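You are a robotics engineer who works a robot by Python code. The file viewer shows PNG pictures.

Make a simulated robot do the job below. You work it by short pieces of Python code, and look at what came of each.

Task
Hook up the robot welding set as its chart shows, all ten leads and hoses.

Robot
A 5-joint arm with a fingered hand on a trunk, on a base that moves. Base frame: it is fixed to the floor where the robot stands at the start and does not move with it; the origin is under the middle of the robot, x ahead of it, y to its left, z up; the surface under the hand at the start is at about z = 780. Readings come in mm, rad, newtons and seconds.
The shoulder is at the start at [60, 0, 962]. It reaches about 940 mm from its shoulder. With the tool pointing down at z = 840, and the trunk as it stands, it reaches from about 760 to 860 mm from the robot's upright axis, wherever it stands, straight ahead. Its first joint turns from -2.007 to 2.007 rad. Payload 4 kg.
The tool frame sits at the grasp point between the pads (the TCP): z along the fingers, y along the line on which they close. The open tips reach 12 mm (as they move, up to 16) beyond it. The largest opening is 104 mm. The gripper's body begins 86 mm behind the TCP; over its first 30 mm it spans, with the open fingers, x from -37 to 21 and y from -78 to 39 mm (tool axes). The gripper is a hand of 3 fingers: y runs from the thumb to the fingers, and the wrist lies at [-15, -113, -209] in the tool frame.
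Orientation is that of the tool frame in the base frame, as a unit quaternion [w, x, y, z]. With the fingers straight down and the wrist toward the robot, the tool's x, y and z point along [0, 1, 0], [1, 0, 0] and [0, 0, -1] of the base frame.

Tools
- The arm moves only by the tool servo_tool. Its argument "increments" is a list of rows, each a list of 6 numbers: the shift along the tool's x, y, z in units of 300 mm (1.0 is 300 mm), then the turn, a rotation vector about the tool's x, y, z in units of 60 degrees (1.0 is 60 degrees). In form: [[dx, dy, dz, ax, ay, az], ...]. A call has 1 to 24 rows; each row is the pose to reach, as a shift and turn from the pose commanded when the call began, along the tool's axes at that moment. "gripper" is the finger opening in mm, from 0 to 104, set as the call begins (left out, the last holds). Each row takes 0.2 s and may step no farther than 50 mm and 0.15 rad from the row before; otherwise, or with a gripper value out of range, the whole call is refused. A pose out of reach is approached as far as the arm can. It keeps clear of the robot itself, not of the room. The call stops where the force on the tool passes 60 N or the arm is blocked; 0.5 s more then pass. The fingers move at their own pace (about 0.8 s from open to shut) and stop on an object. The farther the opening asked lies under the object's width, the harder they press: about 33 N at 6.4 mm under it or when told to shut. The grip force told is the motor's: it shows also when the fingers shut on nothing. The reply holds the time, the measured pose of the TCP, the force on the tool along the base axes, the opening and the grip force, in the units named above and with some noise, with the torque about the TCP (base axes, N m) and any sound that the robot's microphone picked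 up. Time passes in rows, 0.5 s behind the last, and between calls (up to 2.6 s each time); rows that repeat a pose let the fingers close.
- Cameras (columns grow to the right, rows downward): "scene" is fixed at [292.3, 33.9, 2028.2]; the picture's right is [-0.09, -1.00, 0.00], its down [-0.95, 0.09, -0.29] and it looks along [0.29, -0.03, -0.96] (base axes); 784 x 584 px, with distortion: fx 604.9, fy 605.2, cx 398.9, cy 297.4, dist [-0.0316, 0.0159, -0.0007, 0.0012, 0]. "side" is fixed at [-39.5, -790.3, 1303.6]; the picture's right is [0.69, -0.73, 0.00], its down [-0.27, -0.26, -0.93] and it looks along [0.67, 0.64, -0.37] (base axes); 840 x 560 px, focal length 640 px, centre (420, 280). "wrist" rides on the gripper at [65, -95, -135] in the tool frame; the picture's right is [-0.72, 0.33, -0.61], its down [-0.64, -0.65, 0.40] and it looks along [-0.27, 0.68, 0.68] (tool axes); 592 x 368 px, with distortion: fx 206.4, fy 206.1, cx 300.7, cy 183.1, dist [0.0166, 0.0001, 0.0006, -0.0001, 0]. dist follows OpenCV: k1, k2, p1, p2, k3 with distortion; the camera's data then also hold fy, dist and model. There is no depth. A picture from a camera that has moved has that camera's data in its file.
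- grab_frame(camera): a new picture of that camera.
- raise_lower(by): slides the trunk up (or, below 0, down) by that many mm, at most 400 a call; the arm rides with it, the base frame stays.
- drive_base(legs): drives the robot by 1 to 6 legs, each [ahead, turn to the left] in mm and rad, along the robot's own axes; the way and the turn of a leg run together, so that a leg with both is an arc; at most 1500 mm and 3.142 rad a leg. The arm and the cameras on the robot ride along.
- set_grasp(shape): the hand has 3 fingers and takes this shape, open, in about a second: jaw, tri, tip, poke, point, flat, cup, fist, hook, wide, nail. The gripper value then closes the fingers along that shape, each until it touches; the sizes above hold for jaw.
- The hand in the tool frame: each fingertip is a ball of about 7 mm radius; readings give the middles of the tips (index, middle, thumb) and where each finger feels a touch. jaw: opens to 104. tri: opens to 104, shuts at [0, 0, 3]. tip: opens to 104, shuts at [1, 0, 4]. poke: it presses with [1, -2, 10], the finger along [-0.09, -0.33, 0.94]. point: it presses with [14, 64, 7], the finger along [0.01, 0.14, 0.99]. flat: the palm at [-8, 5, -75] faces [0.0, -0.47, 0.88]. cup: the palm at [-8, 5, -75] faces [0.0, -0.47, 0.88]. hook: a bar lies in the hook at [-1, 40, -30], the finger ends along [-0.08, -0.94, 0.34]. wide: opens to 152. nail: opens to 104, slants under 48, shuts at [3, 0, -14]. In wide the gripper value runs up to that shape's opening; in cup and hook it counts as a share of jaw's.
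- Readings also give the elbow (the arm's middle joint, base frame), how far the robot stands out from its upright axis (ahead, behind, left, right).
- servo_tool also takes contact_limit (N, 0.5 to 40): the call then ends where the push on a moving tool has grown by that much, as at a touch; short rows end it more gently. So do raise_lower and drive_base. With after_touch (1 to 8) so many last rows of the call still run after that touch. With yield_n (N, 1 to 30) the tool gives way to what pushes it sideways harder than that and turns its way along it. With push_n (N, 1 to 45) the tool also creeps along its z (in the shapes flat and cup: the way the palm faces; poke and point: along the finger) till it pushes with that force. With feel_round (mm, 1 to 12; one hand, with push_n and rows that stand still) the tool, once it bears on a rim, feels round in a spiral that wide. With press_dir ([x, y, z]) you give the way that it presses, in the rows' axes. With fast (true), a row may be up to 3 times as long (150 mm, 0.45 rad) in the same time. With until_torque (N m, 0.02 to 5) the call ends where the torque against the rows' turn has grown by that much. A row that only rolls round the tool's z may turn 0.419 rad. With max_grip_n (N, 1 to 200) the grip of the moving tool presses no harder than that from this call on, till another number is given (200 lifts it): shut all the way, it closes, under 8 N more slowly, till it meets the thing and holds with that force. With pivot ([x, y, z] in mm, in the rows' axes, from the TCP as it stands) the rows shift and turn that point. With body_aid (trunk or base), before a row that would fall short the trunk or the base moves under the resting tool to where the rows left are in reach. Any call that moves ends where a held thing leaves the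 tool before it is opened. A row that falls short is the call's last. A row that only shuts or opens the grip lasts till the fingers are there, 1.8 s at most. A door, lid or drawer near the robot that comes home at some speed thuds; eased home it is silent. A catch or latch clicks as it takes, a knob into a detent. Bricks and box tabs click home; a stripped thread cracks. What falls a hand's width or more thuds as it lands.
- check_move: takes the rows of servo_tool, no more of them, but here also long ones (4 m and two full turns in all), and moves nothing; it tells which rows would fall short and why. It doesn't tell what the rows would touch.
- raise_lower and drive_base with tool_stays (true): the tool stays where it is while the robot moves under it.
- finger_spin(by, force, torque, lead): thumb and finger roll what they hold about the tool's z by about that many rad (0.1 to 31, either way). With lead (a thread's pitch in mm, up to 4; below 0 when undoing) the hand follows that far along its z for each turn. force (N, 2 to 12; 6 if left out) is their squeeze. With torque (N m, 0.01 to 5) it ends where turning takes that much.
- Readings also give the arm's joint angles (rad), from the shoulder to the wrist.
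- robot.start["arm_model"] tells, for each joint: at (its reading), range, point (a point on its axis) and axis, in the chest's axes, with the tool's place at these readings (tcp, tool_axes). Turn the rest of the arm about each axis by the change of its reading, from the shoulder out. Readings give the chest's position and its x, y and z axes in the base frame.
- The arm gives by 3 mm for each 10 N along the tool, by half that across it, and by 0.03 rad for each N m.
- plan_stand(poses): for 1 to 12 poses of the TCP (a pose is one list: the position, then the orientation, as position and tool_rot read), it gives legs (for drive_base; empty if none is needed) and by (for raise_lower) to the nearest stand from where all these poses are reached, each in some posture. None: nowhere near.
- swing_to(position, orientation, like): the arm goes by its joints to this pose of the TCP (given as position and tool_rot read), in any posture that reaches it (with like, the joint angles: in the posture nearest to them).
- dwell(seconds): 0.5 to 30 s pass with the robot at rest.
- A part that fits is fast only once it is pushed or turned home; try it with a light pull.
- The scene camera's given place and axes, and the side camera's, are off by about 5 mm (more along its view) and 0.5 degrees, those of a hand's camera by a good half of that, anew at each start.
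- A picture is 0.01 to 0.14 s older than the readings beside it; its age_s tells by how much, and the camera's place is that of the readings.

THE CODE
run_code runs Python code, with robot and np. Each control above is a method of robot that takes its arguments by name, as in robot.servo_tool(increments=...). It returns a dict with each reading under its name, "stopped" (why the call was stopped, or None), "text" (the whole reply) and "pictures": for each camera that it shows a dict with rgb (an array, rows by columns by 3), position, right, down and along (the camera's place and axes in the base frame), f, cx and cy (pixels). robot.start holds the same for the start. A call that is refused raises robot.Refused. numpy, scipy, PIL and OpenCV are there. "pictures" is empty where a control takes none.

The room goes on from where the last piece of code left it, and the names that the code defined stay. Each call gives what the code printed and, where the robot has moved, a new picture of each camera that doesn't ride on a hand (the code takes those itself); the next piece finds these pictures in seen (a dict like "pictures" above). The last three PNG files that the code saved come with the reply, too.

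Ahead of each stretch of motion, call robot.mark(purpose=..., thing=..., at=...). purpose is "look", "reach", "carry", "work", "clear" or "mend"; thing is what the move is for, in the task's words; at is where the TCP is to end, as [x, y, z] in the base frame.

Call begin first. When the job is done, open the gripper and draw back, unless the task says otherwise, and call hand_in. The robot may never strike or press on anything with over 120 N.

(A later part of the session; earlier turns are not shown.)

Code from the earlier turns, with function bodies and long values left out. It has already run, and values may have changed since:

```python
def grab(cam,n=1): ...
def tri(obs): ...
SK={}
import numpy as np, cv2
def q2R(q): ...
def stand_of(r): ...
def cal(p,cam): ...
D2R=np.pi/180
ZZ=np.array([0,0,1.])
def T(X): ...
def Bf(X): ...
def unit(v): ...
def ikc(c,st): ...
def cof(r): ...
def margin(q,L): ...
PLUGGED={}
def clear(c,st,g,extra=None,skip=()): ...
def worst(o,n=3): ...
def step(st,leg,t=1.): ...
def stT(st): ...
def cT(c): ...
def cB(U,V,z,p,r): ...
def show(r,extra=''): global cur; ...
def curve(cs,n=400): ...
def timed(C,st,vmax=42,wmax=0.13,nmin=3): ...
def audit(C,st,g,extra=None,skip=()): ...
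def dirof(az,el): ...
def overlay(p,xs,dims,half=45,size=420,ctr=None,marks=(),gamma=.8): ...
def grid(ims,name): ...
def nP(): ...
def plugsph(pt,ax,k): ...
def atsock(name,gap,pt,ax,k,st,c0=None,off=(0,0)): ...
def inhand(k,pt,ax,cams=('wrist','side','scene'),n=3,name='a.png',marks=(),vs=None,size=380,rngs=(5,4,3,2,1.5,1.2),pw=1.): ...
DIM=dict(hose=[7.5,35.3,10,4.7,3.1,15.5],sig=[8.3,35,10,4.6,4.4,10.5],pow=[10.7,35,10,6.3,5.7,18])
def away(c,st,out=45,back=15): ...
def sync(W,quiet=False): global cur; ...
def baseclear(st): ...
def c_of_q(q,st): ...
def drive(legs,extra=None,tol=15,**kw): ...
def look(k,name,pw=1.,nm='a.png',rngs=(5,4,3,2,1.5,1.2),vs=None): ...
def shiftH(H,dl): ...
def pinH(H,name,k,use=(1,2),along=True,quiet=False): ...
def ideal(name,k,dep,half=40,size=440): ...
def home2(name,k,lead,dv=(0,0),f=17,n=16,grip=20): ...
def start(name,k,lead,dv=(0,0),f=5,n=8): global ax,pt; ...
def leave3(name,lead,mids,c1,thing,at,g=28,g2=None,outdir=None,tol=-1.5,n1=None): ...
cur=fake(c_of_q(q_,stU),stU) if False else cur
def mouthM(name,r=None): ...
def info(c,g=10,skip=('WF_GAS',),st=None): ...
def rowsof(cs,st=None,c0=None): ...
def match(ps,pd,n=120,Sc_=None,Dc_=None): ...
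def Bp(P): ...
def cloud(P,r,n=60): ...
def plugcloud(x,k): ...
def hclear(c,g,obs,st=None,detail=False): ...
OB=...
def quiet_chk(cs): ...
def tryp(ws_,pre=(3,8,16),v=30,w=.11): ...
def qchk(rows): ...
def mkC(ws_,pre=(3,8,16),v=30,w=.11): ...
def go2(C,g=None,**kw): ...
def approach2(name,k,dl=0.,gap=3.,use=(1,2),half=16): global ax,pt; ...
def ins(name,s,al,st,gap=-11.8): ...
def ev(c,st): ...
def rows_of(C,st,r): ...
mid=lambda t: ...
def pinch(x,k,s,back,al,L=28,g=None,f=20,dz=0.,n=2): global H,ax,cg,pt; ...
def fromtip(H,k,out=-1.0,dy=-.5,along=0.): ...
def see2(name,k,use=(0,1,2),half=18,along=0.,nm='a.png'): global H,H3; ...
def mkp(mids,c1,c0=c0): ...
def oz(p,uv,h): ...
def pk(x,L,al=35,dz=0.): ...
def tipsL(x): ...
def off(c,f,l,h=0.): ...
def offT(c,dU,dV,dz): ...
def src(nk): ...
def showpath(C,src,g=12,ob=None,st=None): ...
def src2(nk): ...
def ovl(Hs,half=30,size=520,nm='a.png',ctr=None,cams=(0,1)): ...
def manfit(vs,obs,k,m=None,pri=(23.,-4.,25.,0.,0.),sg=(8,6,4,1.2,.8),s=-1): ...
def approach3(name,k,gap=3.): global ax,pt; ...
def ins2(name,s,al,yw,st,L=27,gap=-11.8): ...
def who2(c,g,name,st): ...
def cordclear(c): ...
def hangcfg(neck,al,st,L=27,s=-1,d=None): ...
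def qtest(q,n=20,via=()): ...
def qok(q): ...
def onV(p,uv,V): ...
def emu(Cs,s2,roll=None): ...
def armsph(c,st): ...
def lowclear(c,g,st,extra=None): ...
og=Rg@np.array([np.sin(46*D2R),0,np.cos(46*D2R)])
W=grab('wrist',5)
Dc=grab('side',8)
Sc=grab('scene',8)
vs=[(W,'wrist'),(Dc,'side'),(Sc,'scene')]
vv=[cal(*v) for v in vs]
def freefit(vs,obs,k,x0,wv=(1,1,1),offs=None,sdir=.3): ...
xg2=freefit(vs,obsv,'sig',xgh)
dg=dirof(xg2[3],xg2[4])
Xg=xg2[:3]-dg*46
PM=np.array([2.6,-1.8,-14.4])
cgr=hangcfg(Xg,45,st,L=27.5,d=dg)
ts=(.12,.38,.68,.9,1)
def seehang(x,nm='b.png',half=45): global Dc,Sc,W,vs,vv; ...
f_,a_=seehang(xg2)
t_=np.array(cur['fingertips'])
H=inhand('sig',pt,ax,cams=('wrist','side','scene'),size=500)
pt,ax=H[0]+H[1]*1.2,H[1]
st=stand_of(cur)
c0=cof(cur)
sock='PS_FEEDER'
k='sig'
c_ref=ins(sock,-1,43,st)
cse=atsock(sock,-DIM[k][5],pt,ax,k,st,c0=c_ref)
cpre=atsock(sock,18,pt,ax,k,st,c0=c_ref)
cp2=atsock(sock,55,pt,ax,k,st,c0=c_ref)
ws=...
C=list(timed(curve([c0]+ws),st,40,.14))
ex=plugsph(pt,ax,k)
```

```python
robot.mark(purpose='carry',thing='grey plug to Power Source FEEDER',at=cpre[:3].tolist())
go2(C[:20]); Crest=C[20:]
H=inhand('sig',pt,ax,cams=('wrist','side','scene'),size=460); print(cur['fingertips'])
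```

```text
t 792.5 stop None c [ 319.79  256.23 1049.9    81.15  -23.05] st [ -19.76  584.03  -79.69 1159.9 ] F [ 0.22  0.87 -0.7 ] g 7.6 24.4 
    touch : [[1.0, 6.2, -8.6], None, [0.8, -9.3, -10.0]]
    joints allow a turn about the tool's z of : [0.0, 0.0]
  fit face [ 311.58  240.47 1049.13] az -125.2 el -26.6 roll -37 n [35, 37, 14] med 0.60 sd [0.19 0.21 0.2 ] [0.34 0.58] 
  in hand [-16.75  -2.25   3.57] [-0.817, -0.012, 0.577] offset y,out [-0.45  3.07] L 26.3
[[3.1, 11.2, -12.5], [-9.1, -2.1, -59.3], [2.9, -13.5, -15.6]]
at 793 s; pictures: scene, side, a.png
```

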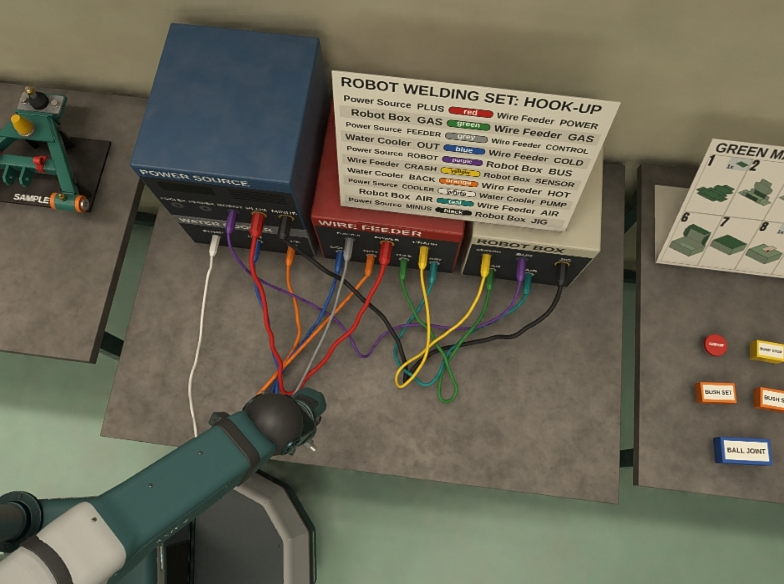

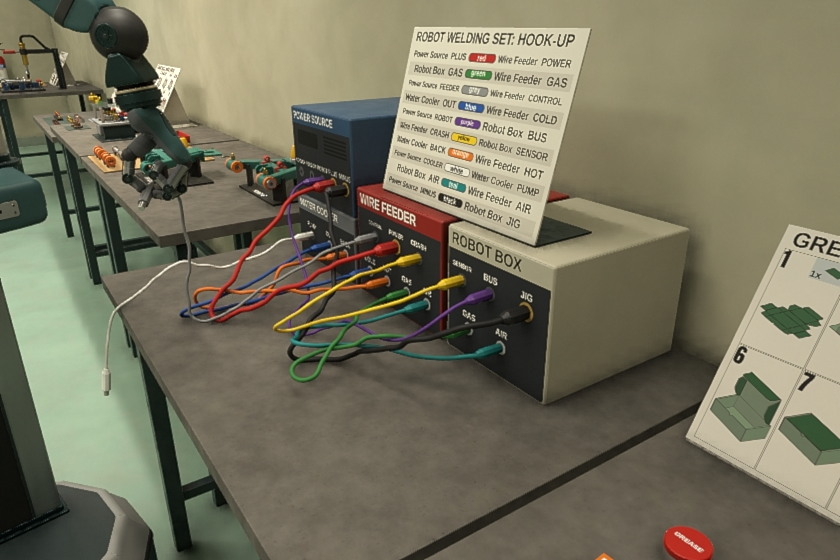

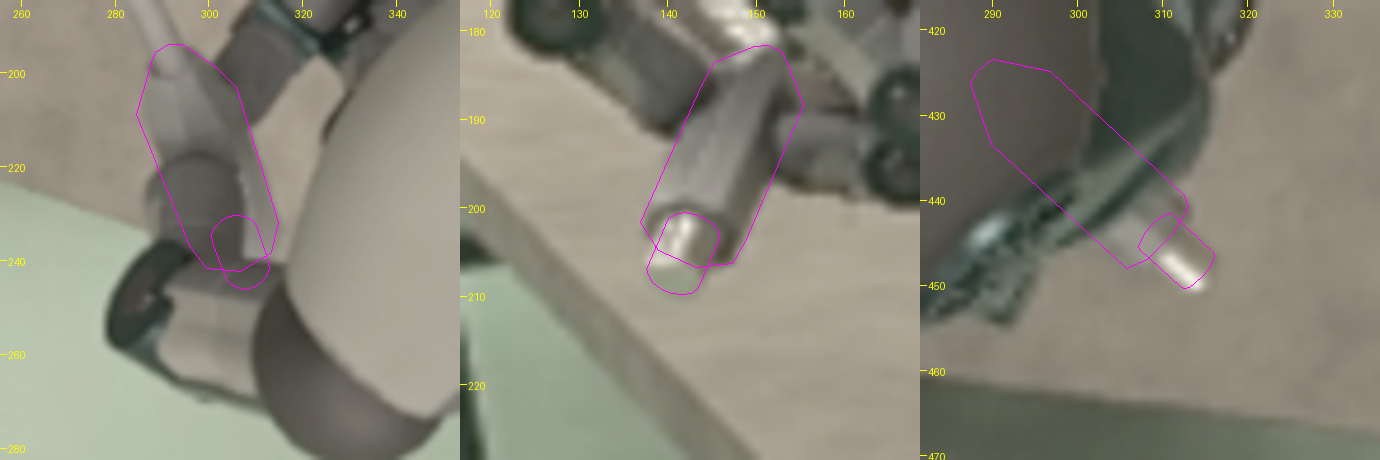

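```python
st=stand_of(cur); c0=cof(cur)
al=33*D2R; ax=np.array([-np.cos(al),-.01,np.sin(al)]); ax/=np.linalg.norm(ax); pt=np.array([3,-1.3,-14.])+np.array([np.sin(al),0,np.cos(al)])*1.5+ax*27
cpre=atsock(sock,18,pt,ax,k,st,c0=c_ref); cp2=atsock(sock,55,pt,ax,k,st,c0=c_ref); cp2[2]+=30; cp2[4]+=.12
C=list(timed(curve([c0,cB(385,325,1085,80,-45),cB(505,442,1082,71,-79),cp2,cpre]),st,38,.13)); print(len(C))
w,m=audit(C,st,10,extra=plugsph(pt,ax,k)); t=qchk(rowsof(C)); print(worst(w,3),m,t); assert min(w.values())>10 and t.startswith('every')
go2(C)
H3=H=look(k,sock,pw=.4); print(cur['fingertips'],cur['finger_force']); ovl([H],cams=(0,1,2),size=440,half=34,nm='b.png')
```

```text
20
[('PS', 15.8), ('PS_ROBOT', 24.8), ('PS_PLUS', 69.9)] 0.5219091073771986 every row is in reach
t 797.2 stop None c [ 678.41  517.4   981.1    64.33 -108.78] st [ -19.59  584.17  -79.69 1159.9 ] F [-0.01 -0.92 -0.8 ] g 7.6 23.9 
    touch : [[1.1, 6.1, -7.9], None, [0.8, -8.6, -10.5]]
    joints allow a turn about the tool's z of : [0.0, 0.0]
  no rings
  fit face [694.39 519.88 988.8 ] az -0.1 el 1.7 roll -43 n [34, 31, 25] med 0.72 sd [0.28 0.18 0.25] [0.37 0.66] 
  in hand [-16.91  -2.33   1.93] [-0.849, -0.023, 0.528] offset y,out [-0.26  3.08] L 25.4
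  tip-socket [-17.5   -0.17   3.23] ang [0.17 1.68]
[[3.1, 11.2, -12.5], [-9.1, -2.1, -59.3], [2.9, -13.5, -15.6]] 23.9
at 797 s; pictures: scene, side, a.png, b.png
```

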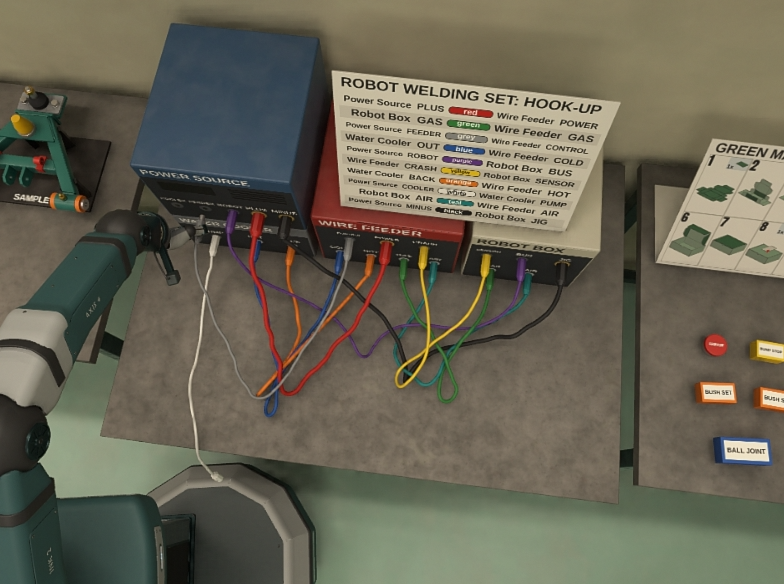

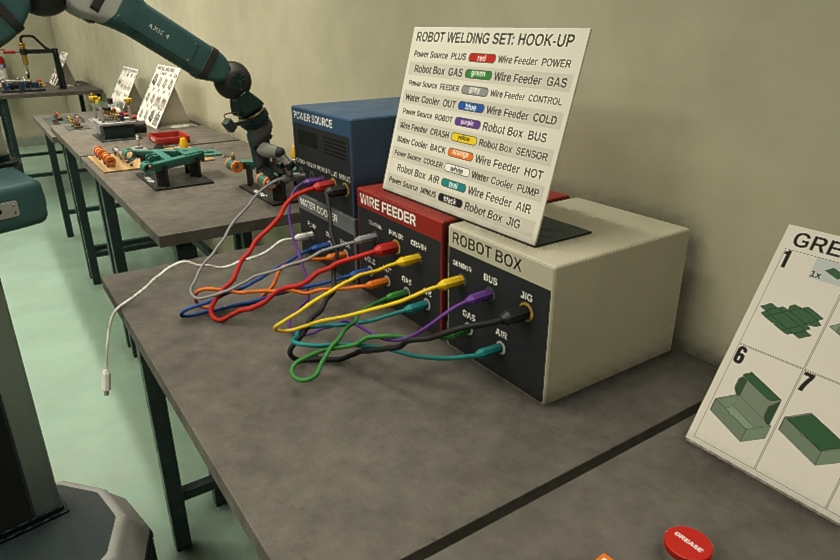

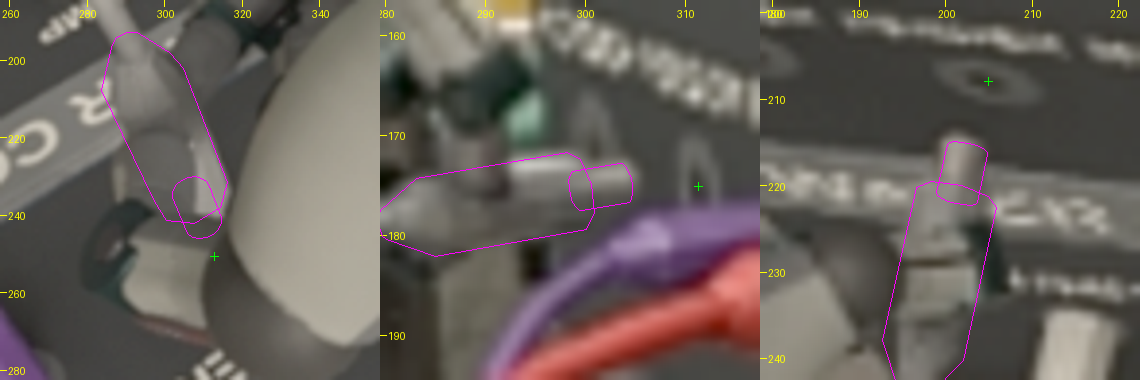

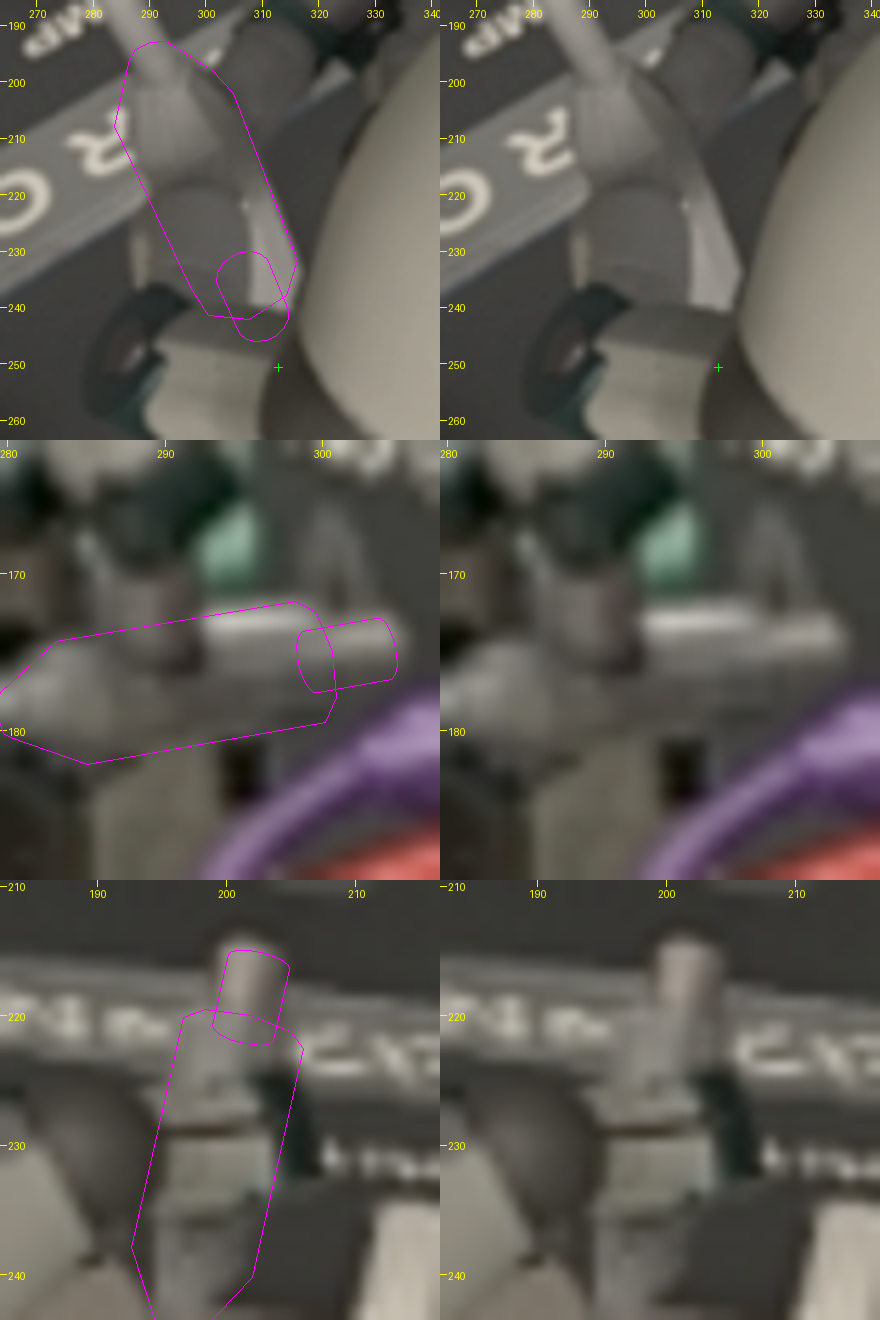

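```python
sync(H3[3][0][0],True); H=pinH(H3,sock,k); print(H[0],H[1])
d_=T(H[2][:3]-H3[2][:3]); assert np.abs(d_).max()<3.5
H=approach3(sock,k); H3=H; H=pinH(H3,sock,k,along=False); ovl([H3,H],half=20,size=440,ctr=SK[sock]-nP()*10,cams=(0,1,2)); print(cur['ft_force'],cur['touch'])
```

```text
stripe [-0.07  0.03  0.04  0.01  0.01] th -76
  stripe [-0.24  0.02  0.13  0.22  0.13] th -22
  pin shift [-0.   -0.06  0.01]
  pin total shift [ 1.02  1.84 -0.53]
  tip-socket [-16.49   1.68   2.69] ang [0.17 1.68]
[-18.2   -0.6    1.81] [-0.85 -0.02  0.53]
(array([ 692.4,  515. ,  979.7,   65.9, -108.9]), 're 608 m 0.52', [('PS', 23.5), ('PS_ROBOT', 25.1), ('PS_PLUS', 69.3)]) (array([ 707.2,  514.9,  979.7,   65.9, -108.9]), 're 623 m 0.52', [('PS', 8.7), ('PS_ROBOT', 25.1), ('PS_PLUS', 69.3)])
t 798.1 stop None c [ 691.4   514.56  978.3    66.15 -108.78] st [ -19.49  584.19  -79.69 1159.9 ] F [ 0.38 -0.33 -0.6 ] g 7.6 24.1 
    touch : [[0.6, 6.4, -10.3], None, [0.8, -9.4, -9.9]]
    joints allow a turn about the tool's z of : [0.0, 0.0]
  no rings
  tip-socket [-4.8   1.08 -3.2 ] ang [-0.22 -0.25]
  stripe [-0.07  0.14  0.19  0.2   0.2 ] th -76
  stripe [ 0.1   0.02 -0.06  0.01  0.06] th -22
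  pin shift [-0.    0.03 -0.14]
  pin total shift [-0.   -1.29  1.75]
  tip-socket [-4.8  -0.21 -1.45] ang [-0.22 -0.25]
[0.3, -0.4, -0.6] [[0.6, 6.4, -10.3], None, [0.8, -9.4, -9.9]]
at 798 s; pictures: scene, side, a.png
```

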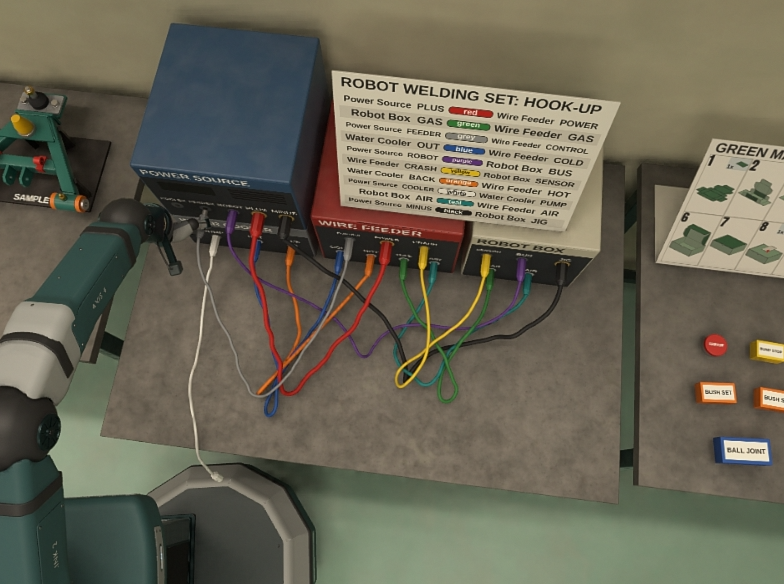

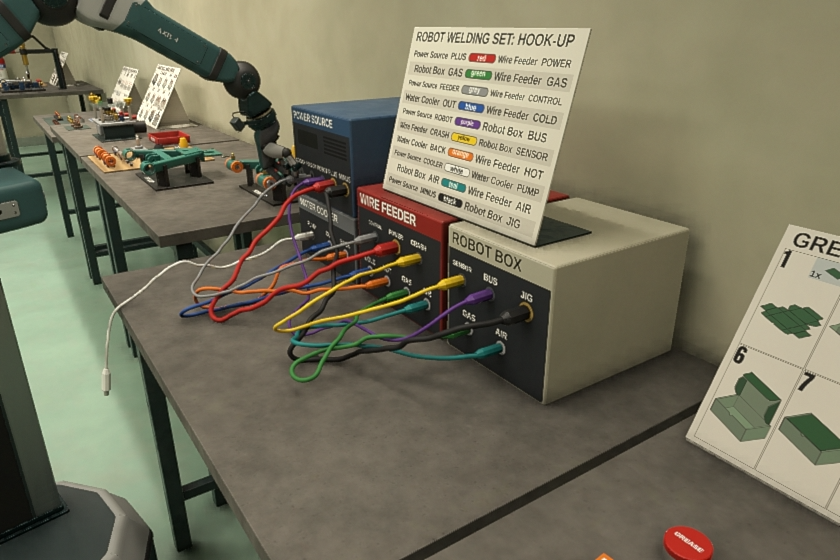

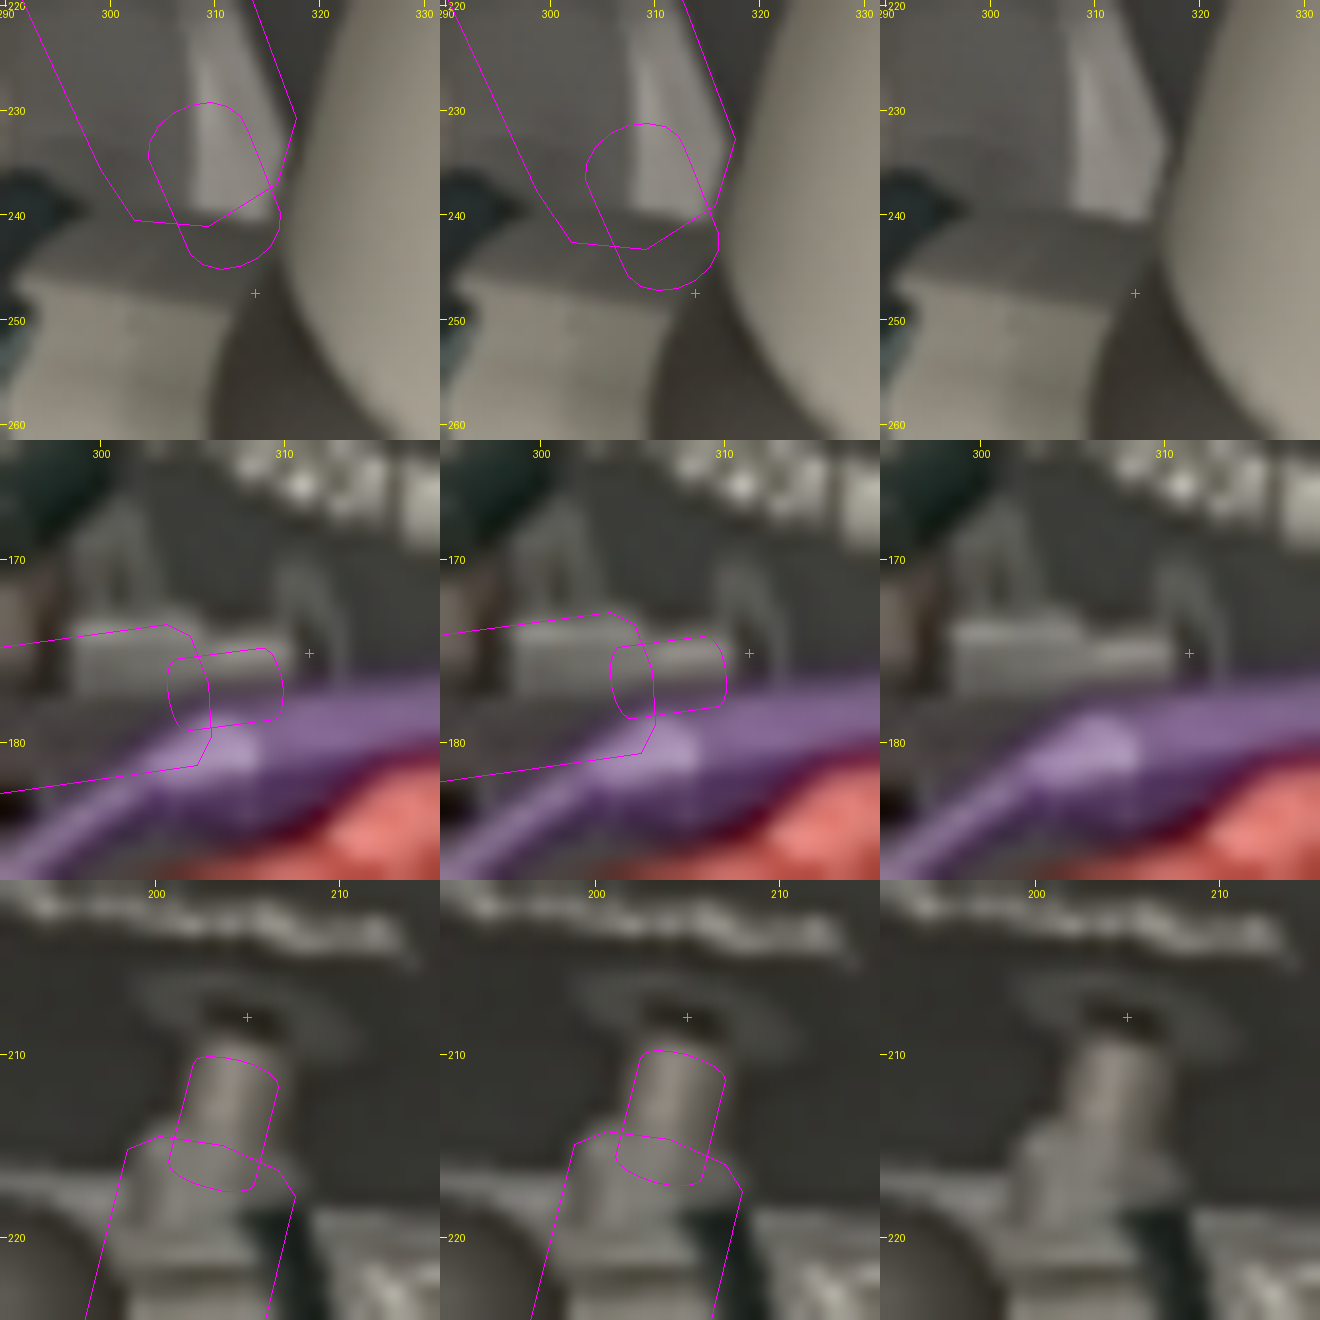

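```python
H=shiftH(H,nP()*.9)
e=start(sock,k,'grey',dv=(.2,1.1),f=5,n=8); print(mouthM(sock))
if e[0]>3.0:
    ok=home2(sock,k,'grey',dv=(0,0),f=19,n=13,grip=30); print(ok,cur.get('heard'),mouthM(sock)); ideal(sock,k,11.8)
else: ideal(sock,k,e[0])
```

```text
t 798.6 stop None c [ 690.74  515.75  979.8    66.07 -108.74] st [ -19.59  584.17  -79.69 1159.9 ] F [-0.32  0.54  0.  ] g 7.6 24.3 
    touch : [[0.6, 6.5, -8.2], None, [1.8, -9.5, -9.8]]
    joints allow a turn about the tool's z of : [0.0, 0.0]
t 800.7 stop None c [ 697.08  514.76  979.8    66.07 -108.84] st [ -20.    584.19  -79.69 1159.9 ] F [-3.98 -0.04 -0.8 ] g 7.9 23.7 
    touch : [[0.3, 6.1, -9.0], None, [0.9, -8.6, -10.5]]
    joints allow a turn about the tool's z of : [0.0, 0.0]
from [-3.9  -0.21 -1.45] to [ 3.91 -0.72  0.37] F -4.0
(array([-3.98, -0.04, -0.8 ]), array([-0.01, -0.04,  0.  ]))
t 803.6 stop None c [ 708.11  515.79  979.7    66.41 -108.81] st [ -20.99  584.49  -79.69 1160.5 ] F [-17.52   1.56  -1.2 ] g 8.4 29.9 
    mean force : [-14.03, 4.42, -1.51]
    touch : [[2.8, 5.8, -9.1], None, [1.7, -8.9, -8.9]]
    joints allow a turn about the tool's z of : [0.0, 0.0]
    heard : snap
depth [13.64 -0.43  1.52] [[4.8, 11.2, -13.2], [-9.1, -2.1, -59.3], [3.9, -13.7, -15.2]]
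True snap (array([-17.52,   1.56,  -1.2 ]), array([ 0.  , -0.04, -0.05]))
  no rings
at 804 s; pictures: scene, side, a.png
```

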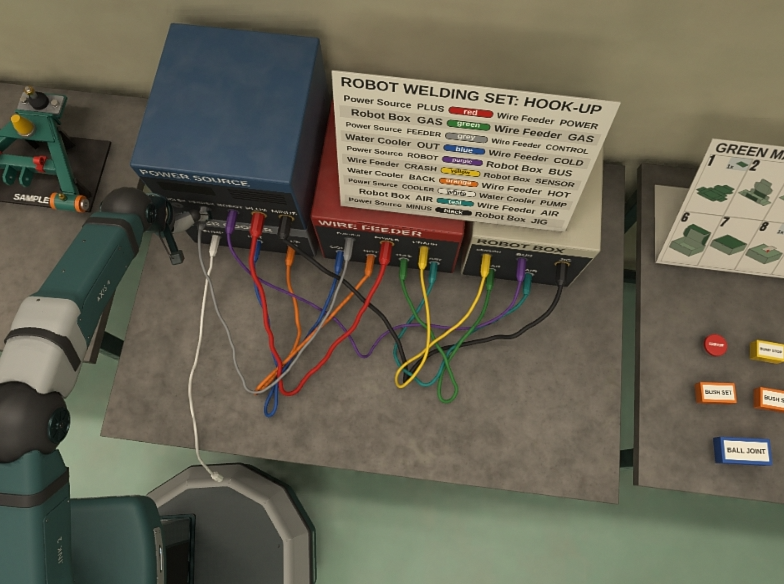

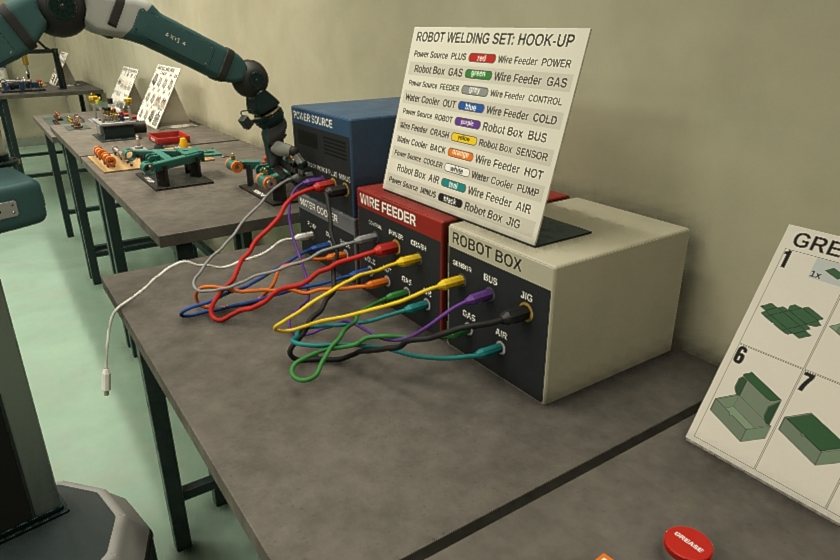

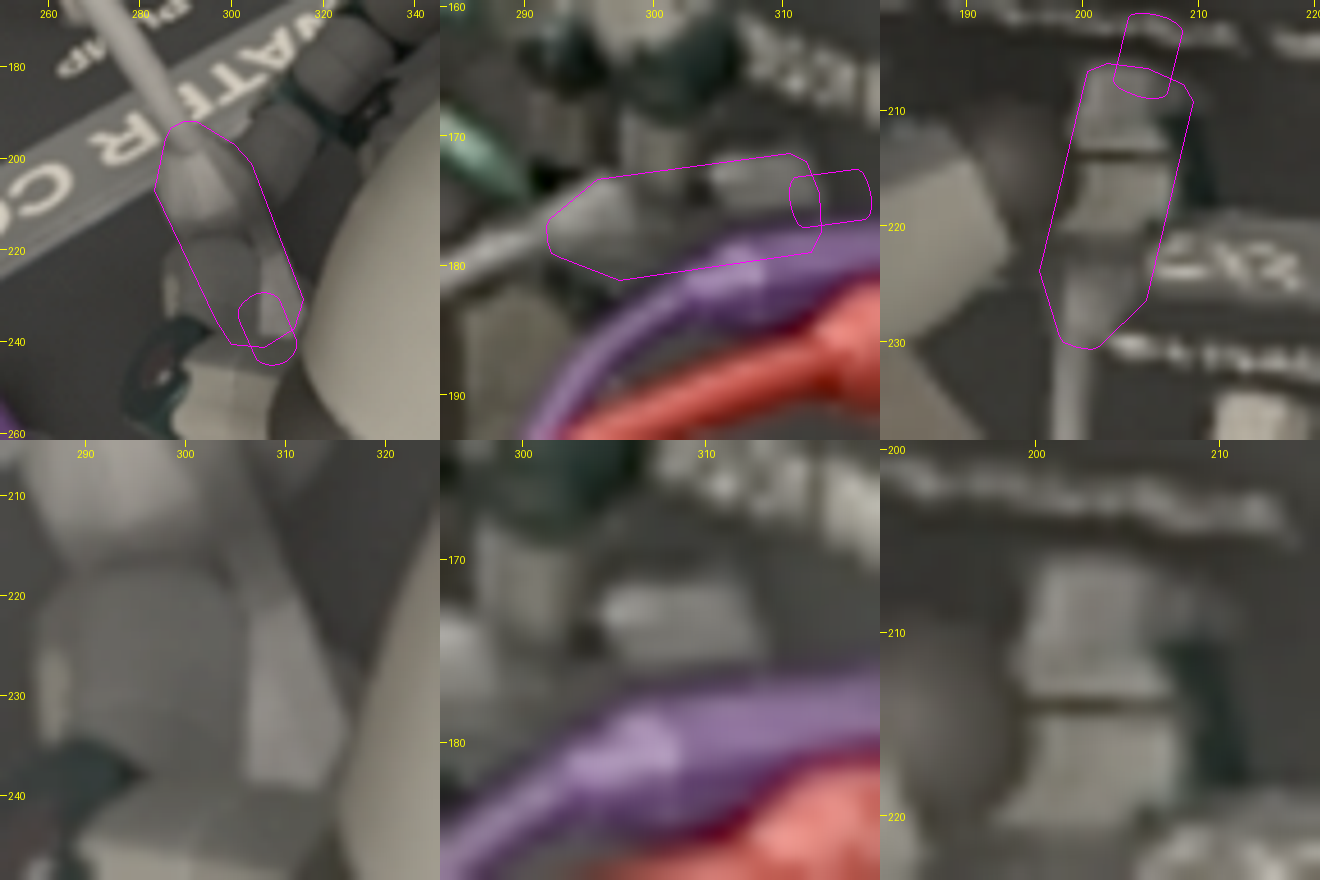

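```python
Dc=grab('side',8); Sc=grab('scene',8); Dcc=cal(Dc,'side'); Scc=cal(Sc,'scene')
Xw=tri([(Dcc,(106.3,369.5)),(Scc,(213.5,475.8))]); Xw=Xw[0] if isinstance(Xw,tuple) else Xw
Fw=tri([(Dcc,(106.4,390.8)),(Scc,(220,478.5))]); Fw=Fw[0] if isinstance(Fw,tuple) else Fw
dw=unit(Fw-Xw); print(T(Xw),T(Fw),np.linalg.norm(Fw-Xw),T(dw)); xw=np.r_[Xw+dw*46,np.arctan2(dw[1],dw[0]),np.arcsin(dw[2]),0]
grid([[overlay(p,[xw],[DIM['sig']],half=45,size=560,ctr=Xw+dw*22,gamma=.8) for p in (Dcc,Scc)],[overlay(p,[],[],half=45,size=560,ctr=Xw+dw*22,gamma=.8) for p in (Dcc,Scc)]],'a.png')
```

```text
[234.44 495.35 661.  ] [227.7  492.84 615.47] 46.09691150590811 [-0.15 -0.05 -0.99]
at 804 s; pictures: a.png
```

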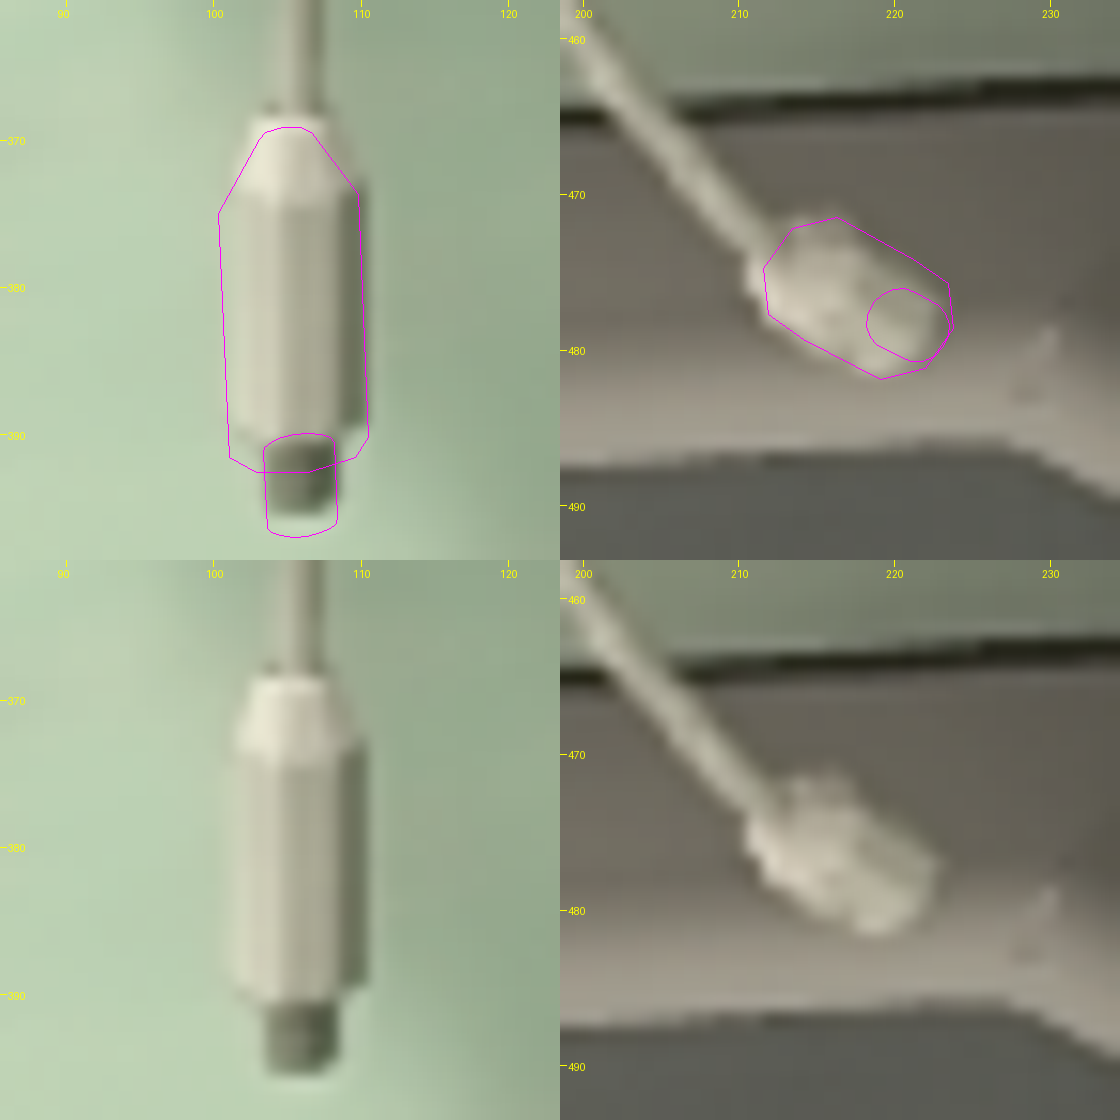

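```python
xw[:3]+=ZZ*2.5+Bf(np.array([.7,.7,0]))-Bf(np.zeros(3)); Xw=xw[:3]-dw*46; print(T(Xw),PLUGGED.get('PS_FEEDER'))
OB['whtH']=cloud(np.array([(676,541,841),(629,540,831),(582,539,820),(536,537,806),(490,535,794),(442,535,790),(394,534,786),(347,524,786),(302,510,786),(283,505,783),(262,502,755),(247,499,715),(235,496,663)],float),3.3,140); OB['whtP']=plugcloud(xw,'sig')
ps=[(201,232),(202,260),(212,305),(228,360),(245,385),(258,394),(272,392),(300,365),(325,325),(342,285),(348,251)]
pd=[(292,178),(270,185),(245,212),(220,255),(200,282),(195,290),(205,294),(250,280),(290,262),(330,248),(357,240)]
G=np.array(match(ps,pd,Sc_=Scc,Dc_=Dcc)); print(G[::14].round(0)); OB['grey']=cloud(G[:,:3],3.3,140)
st=stand_of(cur)
for leg in ([-250,-.15],[-250,-.3],[-275,-.3],[-230,-.3]):
    s3=step(st,leg); print(leg,np.round(stT(s3)),'legs %.0f'%min(baseclear(step(st,leg,t)) for t in np.linspace(0,1,11)))
    cw=hangcfg(Xw,49,s3,d=dw); Rw=ikc(cw,s3)[1]; ow=Rw@np.array([np.sin(49*D2R),0,np.cos(49*D2R)]); pw_=cw-np.r_[ow*34,0,0]
    print('  ',cT(cw).round(0),info(cw,33,(),st=s3)[1],lowclear(cw,33,s3)['top'],T(ow).round(2),[info(ins2('PS_COOLER',-1,al,0,s3),10,('PS_COOLER',),st=s3)[1] for al in (30,38)],info(ins2('PS_COOLER',-1,38,0,s3),10,('PS_COOLER',),st=s3)[::2])
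    Cd=list(timed(curve([cB(310,520,960,84,0),cB(225,497,880,78,22),cB(192,495,770,64,40),cB(194,500,675,50,47),pw_]),s3,42,.14))
    w=np.array([(lowclear(c,42,s3)['top'][0],min(v[0] for v in hclear(c,42,{n:OB[n] for n in ('whtH','whtP')},st=s3).values()),margin(*ikc(c,s3)[::2])) for c in Cd]); print('  ',len(Cd),w.min(0),emu(Cd,s3,roll=-.3))
```

```text
[235.14 496.05 663.5 ] grey
[[674. 517. 986.   2.]
 [598. 498. 970.   2.]
 [534. 480. 920.   1.]
 [486. 468. 862.   2.]
 [423. 425. 827.   0.]
 [424. 352. 833.   0.]
 [483. 304. 859.   2.]
 [537. 275. 886.   2.]
 [601. 253. 905.   2.]
 [677. 244. 916.   0.]]
[-250, -0.15] [ -47.  833.  -88. 1160.] legs 358
   [238. 493. 631.  41.  45.] re 430 m 0.54 (60, 44) [ 0.98  0.1  -0.15] ['re 677 m 0.15', 're 652 m 0.40'] (array([ 707.9,  569.1,  978.9,   59.8, -129.2]), [('PS', 10.9), ('PS_FEEDER', 29.1), ('PS_ROBOT', 78.9)])
   13 [70.   27.6   0.18] first own row 11: every row is in reach
[-250, -0.3] [ -28.  833.  -97. 1160.] legs 358
   [238. 493. 631.  40.  45.] re 427 m 0.53 (58, 44) [ 0.99  0.08 -0.15] ['re 668 m 0.24', 're 643 m 0.48'] (array([ 707.9,  569.1,  979. ,   59.8, -129.5]), [('PS', 10.9), ('PS_FEEDER', 29.2), ('PS_ROBOT', 79.0)])
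   13 [71.   27.6   0.17] first own row 11: every row is in reach
[-275, -0.3] [ -29.  858.  -97. 1160.] legs 358
   [238. 493. 631.  40.  44.] re 437 m 0.56 (55, 44) [ 0.99  0.04 -0.15] ['re 673 m 0.19', 're 648 m 0.44'] (array([ 707.9,  569. ,  979.1,   59.5, -131.6]), [('PS', 10.9), ('PS_FEEDER', 29.8), ('PS_ROBOT', 79.6)])
   13 [73.   27.6   0.22] first own row 11: every row is in reach
[-230, -0.3] [ -28.  814.  -97. 1160.] legs 358
   [238. 493. 631.  41.  45.] re 419 m 0.50 (61, 44) [ 0.98  0.11 -0.15] ['re 663 m 0.29', 're 639 m 0.46'] (array([ 707.9,  569.2,  978.9,   59.9, -127.8]), [('PS', 10.9), ('PS_FEEDER', 28.7), ('PS_ROBOT', 78.5)])
   13 [70.   27.5   0.12] first own row 11: every row is in reach
at 804 s; pictures: scene, side
```

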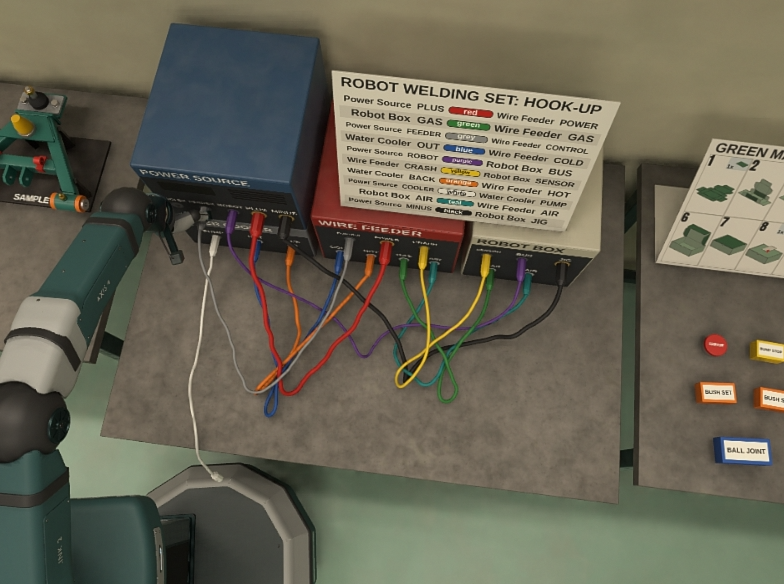

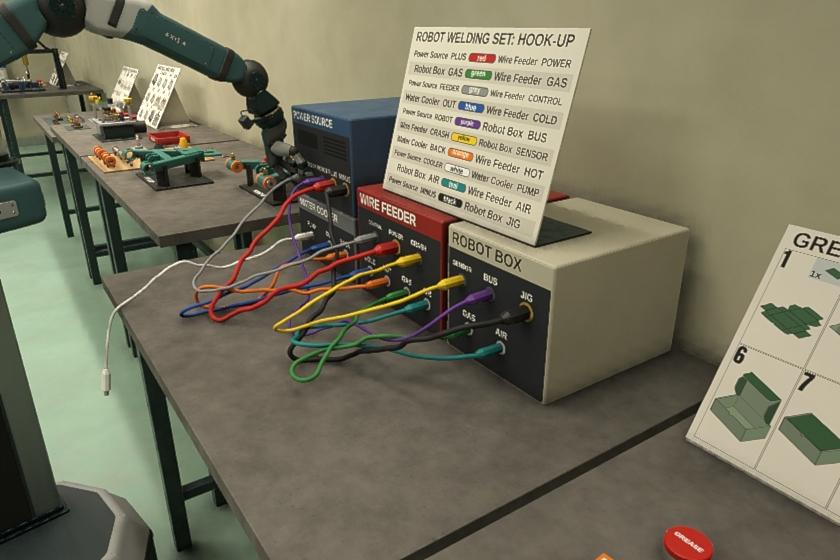

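```python
leg=[-250,-.3]; st=stand_of(cur); s3=step(st,leg); ctrav=cB(305,520,965,82,0); cpd=c_of_q(ikc(ctrav,s3)[0],st); print(cT(cpd).round(0))
c0=cof(cur)-np.r_[nP()*4,0,0]; mids=[cB(590,505,1070,70,-85),cB(480,435,1045,77,-40)]
obs={n:OB[n] for n in ('grey','redP','red','whtH','ora')}
C=list(timed(curve([c0,away(c0,st,25,5),away(c0,st,55,20)]+mids+[cpd]),st,42,.148)); print(len(C),[min(v[0] for v in hclear(c,28,obs).values()) for c in C],qchk(rowsof(C)))
assert min(min(v[0] for v in hclear(c,28,obs).values()) for c in C)>8
r=leave3(sock,'grey',mids,cpd,'white plug hanging over the table edge',cw,g=28,g2=42,n1=7)
q=ikc(cof(cur),stand_of(cur))[0]
for t in np.linspace(0,1,6):
    s_=step(stand_of(cur),leg,t); c_=c_of_q(q,s_); h=hclear(c_,42,obs,st=s_); assert min(v[0] for v in h.values())>25
drive([leg])
```

```text
[390. 384. 965.  82.   0.]
20 [23.5, 44.6, 57.5, 67.1, 73.6, 78.2, 81.3, 83.6, 84.8, 86.4, 88.8, 91.1, 93.7, 97.2, 101.6, 95.4, 91.7, 91.4, 92.2, 93.0] every row is in reach
t 804.5 stop None c [ 709.1   514.98  978.6    66.02 -108.94] st [ -18.8   585.26  -79.69 1159.9 ] F [-0.74  1.07  0.7 ] g 30.0 0.0 
    joints allow a turn about the tool's z of : [0.0, 0.0]
rows 7 clear [('PS', 11.1), ('PS_ROBOT', 39.5), ('PS_PLUS', 79.0), ('WC_PUMP', 120.9)] margin 0.49
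t 806.5 stop None c [ 562.97  488.67 1061.4    71.85  -74.24] st [ -18.74  585.48  -79.69 1159.9 ] F [0.51 0.01 0.6 ] g 28.6 0.0 
    joints allow a turn about the tool's z of : [0.0, 0.0]
   err [-2.22  0.13 -0.18  0.18 -0.03]
rows 13 clear [('PS_FEEDER', 98.4), ('PS_ROBOT', 111.4), ('PS', 128.9), ('PS_PLUS', 131.7)] margin 0.53
t 809.5 stop None c [392.32 382.13 966.    82.19   0.11] st [ -18.88  585.14  -79.69 1159.9 ] F [-0.13  0.59  0.5 ] g 41.8 0.0 
    joints allow a turn about the tool's z of : [0.0, 0.0]
   err [ 2.12 -1.46  1.    0.19  0.11]
drive [[-250.0, -0.3]] -> [ -26.34  834.09  -96.88 1159.9 ] legs clear 356 maxU -19 [('table', 172.9), ('tips', 177.5), ('PS_MINUS', 188.5)] tcp [[306.0, 519.0, 966.0]]
t 811.6 stop None c [305.86 520.17 966.7   82.07  -0.01] st [ -26.65  834.66  -96.88 1159.5 ] F [ 0.1  -0.49 -0.1 ] g 41.8 0.0
at 812 s; pictures: scene, side
```

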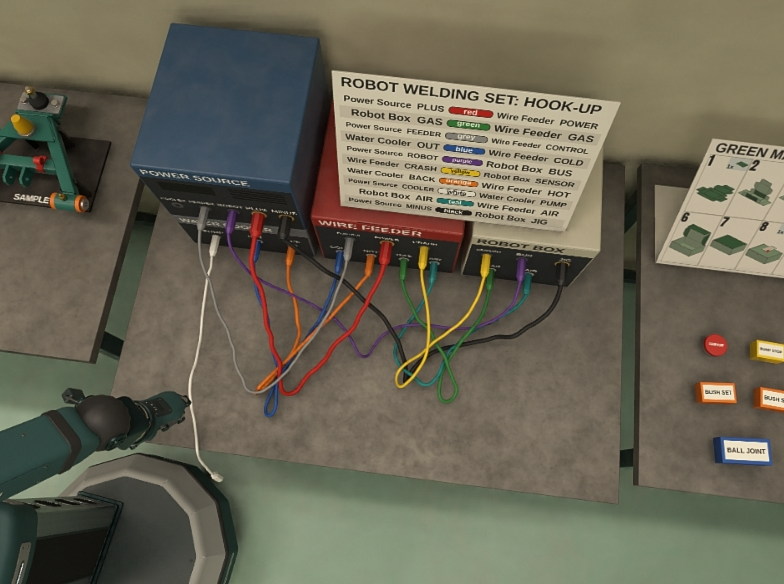

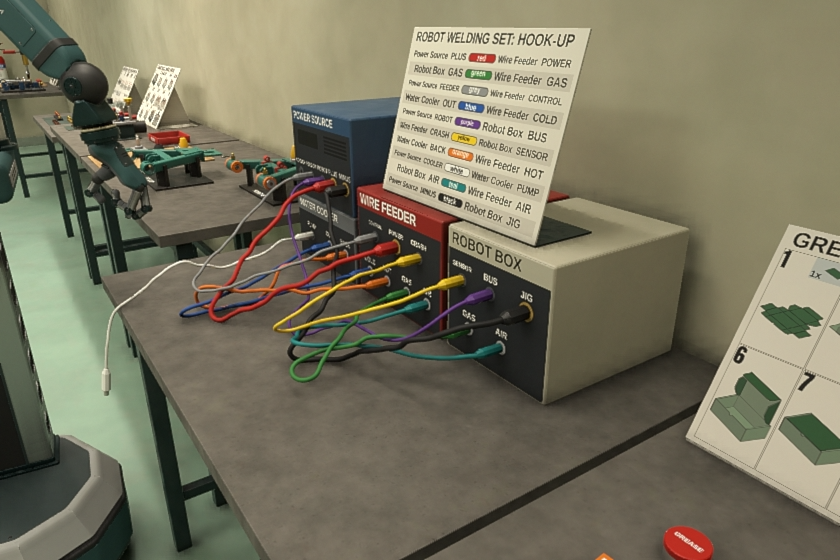

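```python
st=stand_of(cur); c0=cof(cur)
cw=hangcfg(Xw,49,st,d=dw); Rw=ikc(cw,st)[1]; ow=Rw@np.array([np.sin(49*D2R),0,np.cos(49*D2R)]); pw_=cw-np.r_[ow*34,0,0]
Cd=list(timed(curve([c0,cB(225,495,880,79,22),cB(194,488,770,65,39),cB(196,490,680,49,45),pw_]),st,40,.13)); print(len(Cd))
w=np.array([(lowclear(c,42,st)['top'][0],min(v[0] for v in hclear(c,42,{n:OB[n] for n in ('whtH','whtP')}).values()),margin(*ikc(c,st)[::2])) for c in Cd]); print(w.min(0))
t=qchk(rowsof(Cd)); print(t)
assert t.startswith('every') and w[:,0].min()>40 and w[:,1].min()>20
robot.mark(purpose='reach',thing='white plug hanging over the table edge',at=cw[:3].tolist())
go2(Cd,g=42)
f_,a_=seehang(xw,half=50)
```

```text
14
[69.   27.6   0.19]
every row is in reach
t 814.7 stop None c [206.55 489.16 637.4   40.5   44.99] st [ -27.29  833.8   -96.88 1159.4 ] F [ 0.06  0.22 -0.2 ] g 42.1 0.1 
    joints allow a turn about the tool's z of : [0.0, 0.0]
axis [-0.66  0.02  0.76] L 27.9 out 32.6 y -1.8 [[1.0, 27.6, -13.3], [-9.0, -4.1, -46.6], [1.3, -29.0, -14.6]]
at 815 s; pictures: scene, side, b.png
```

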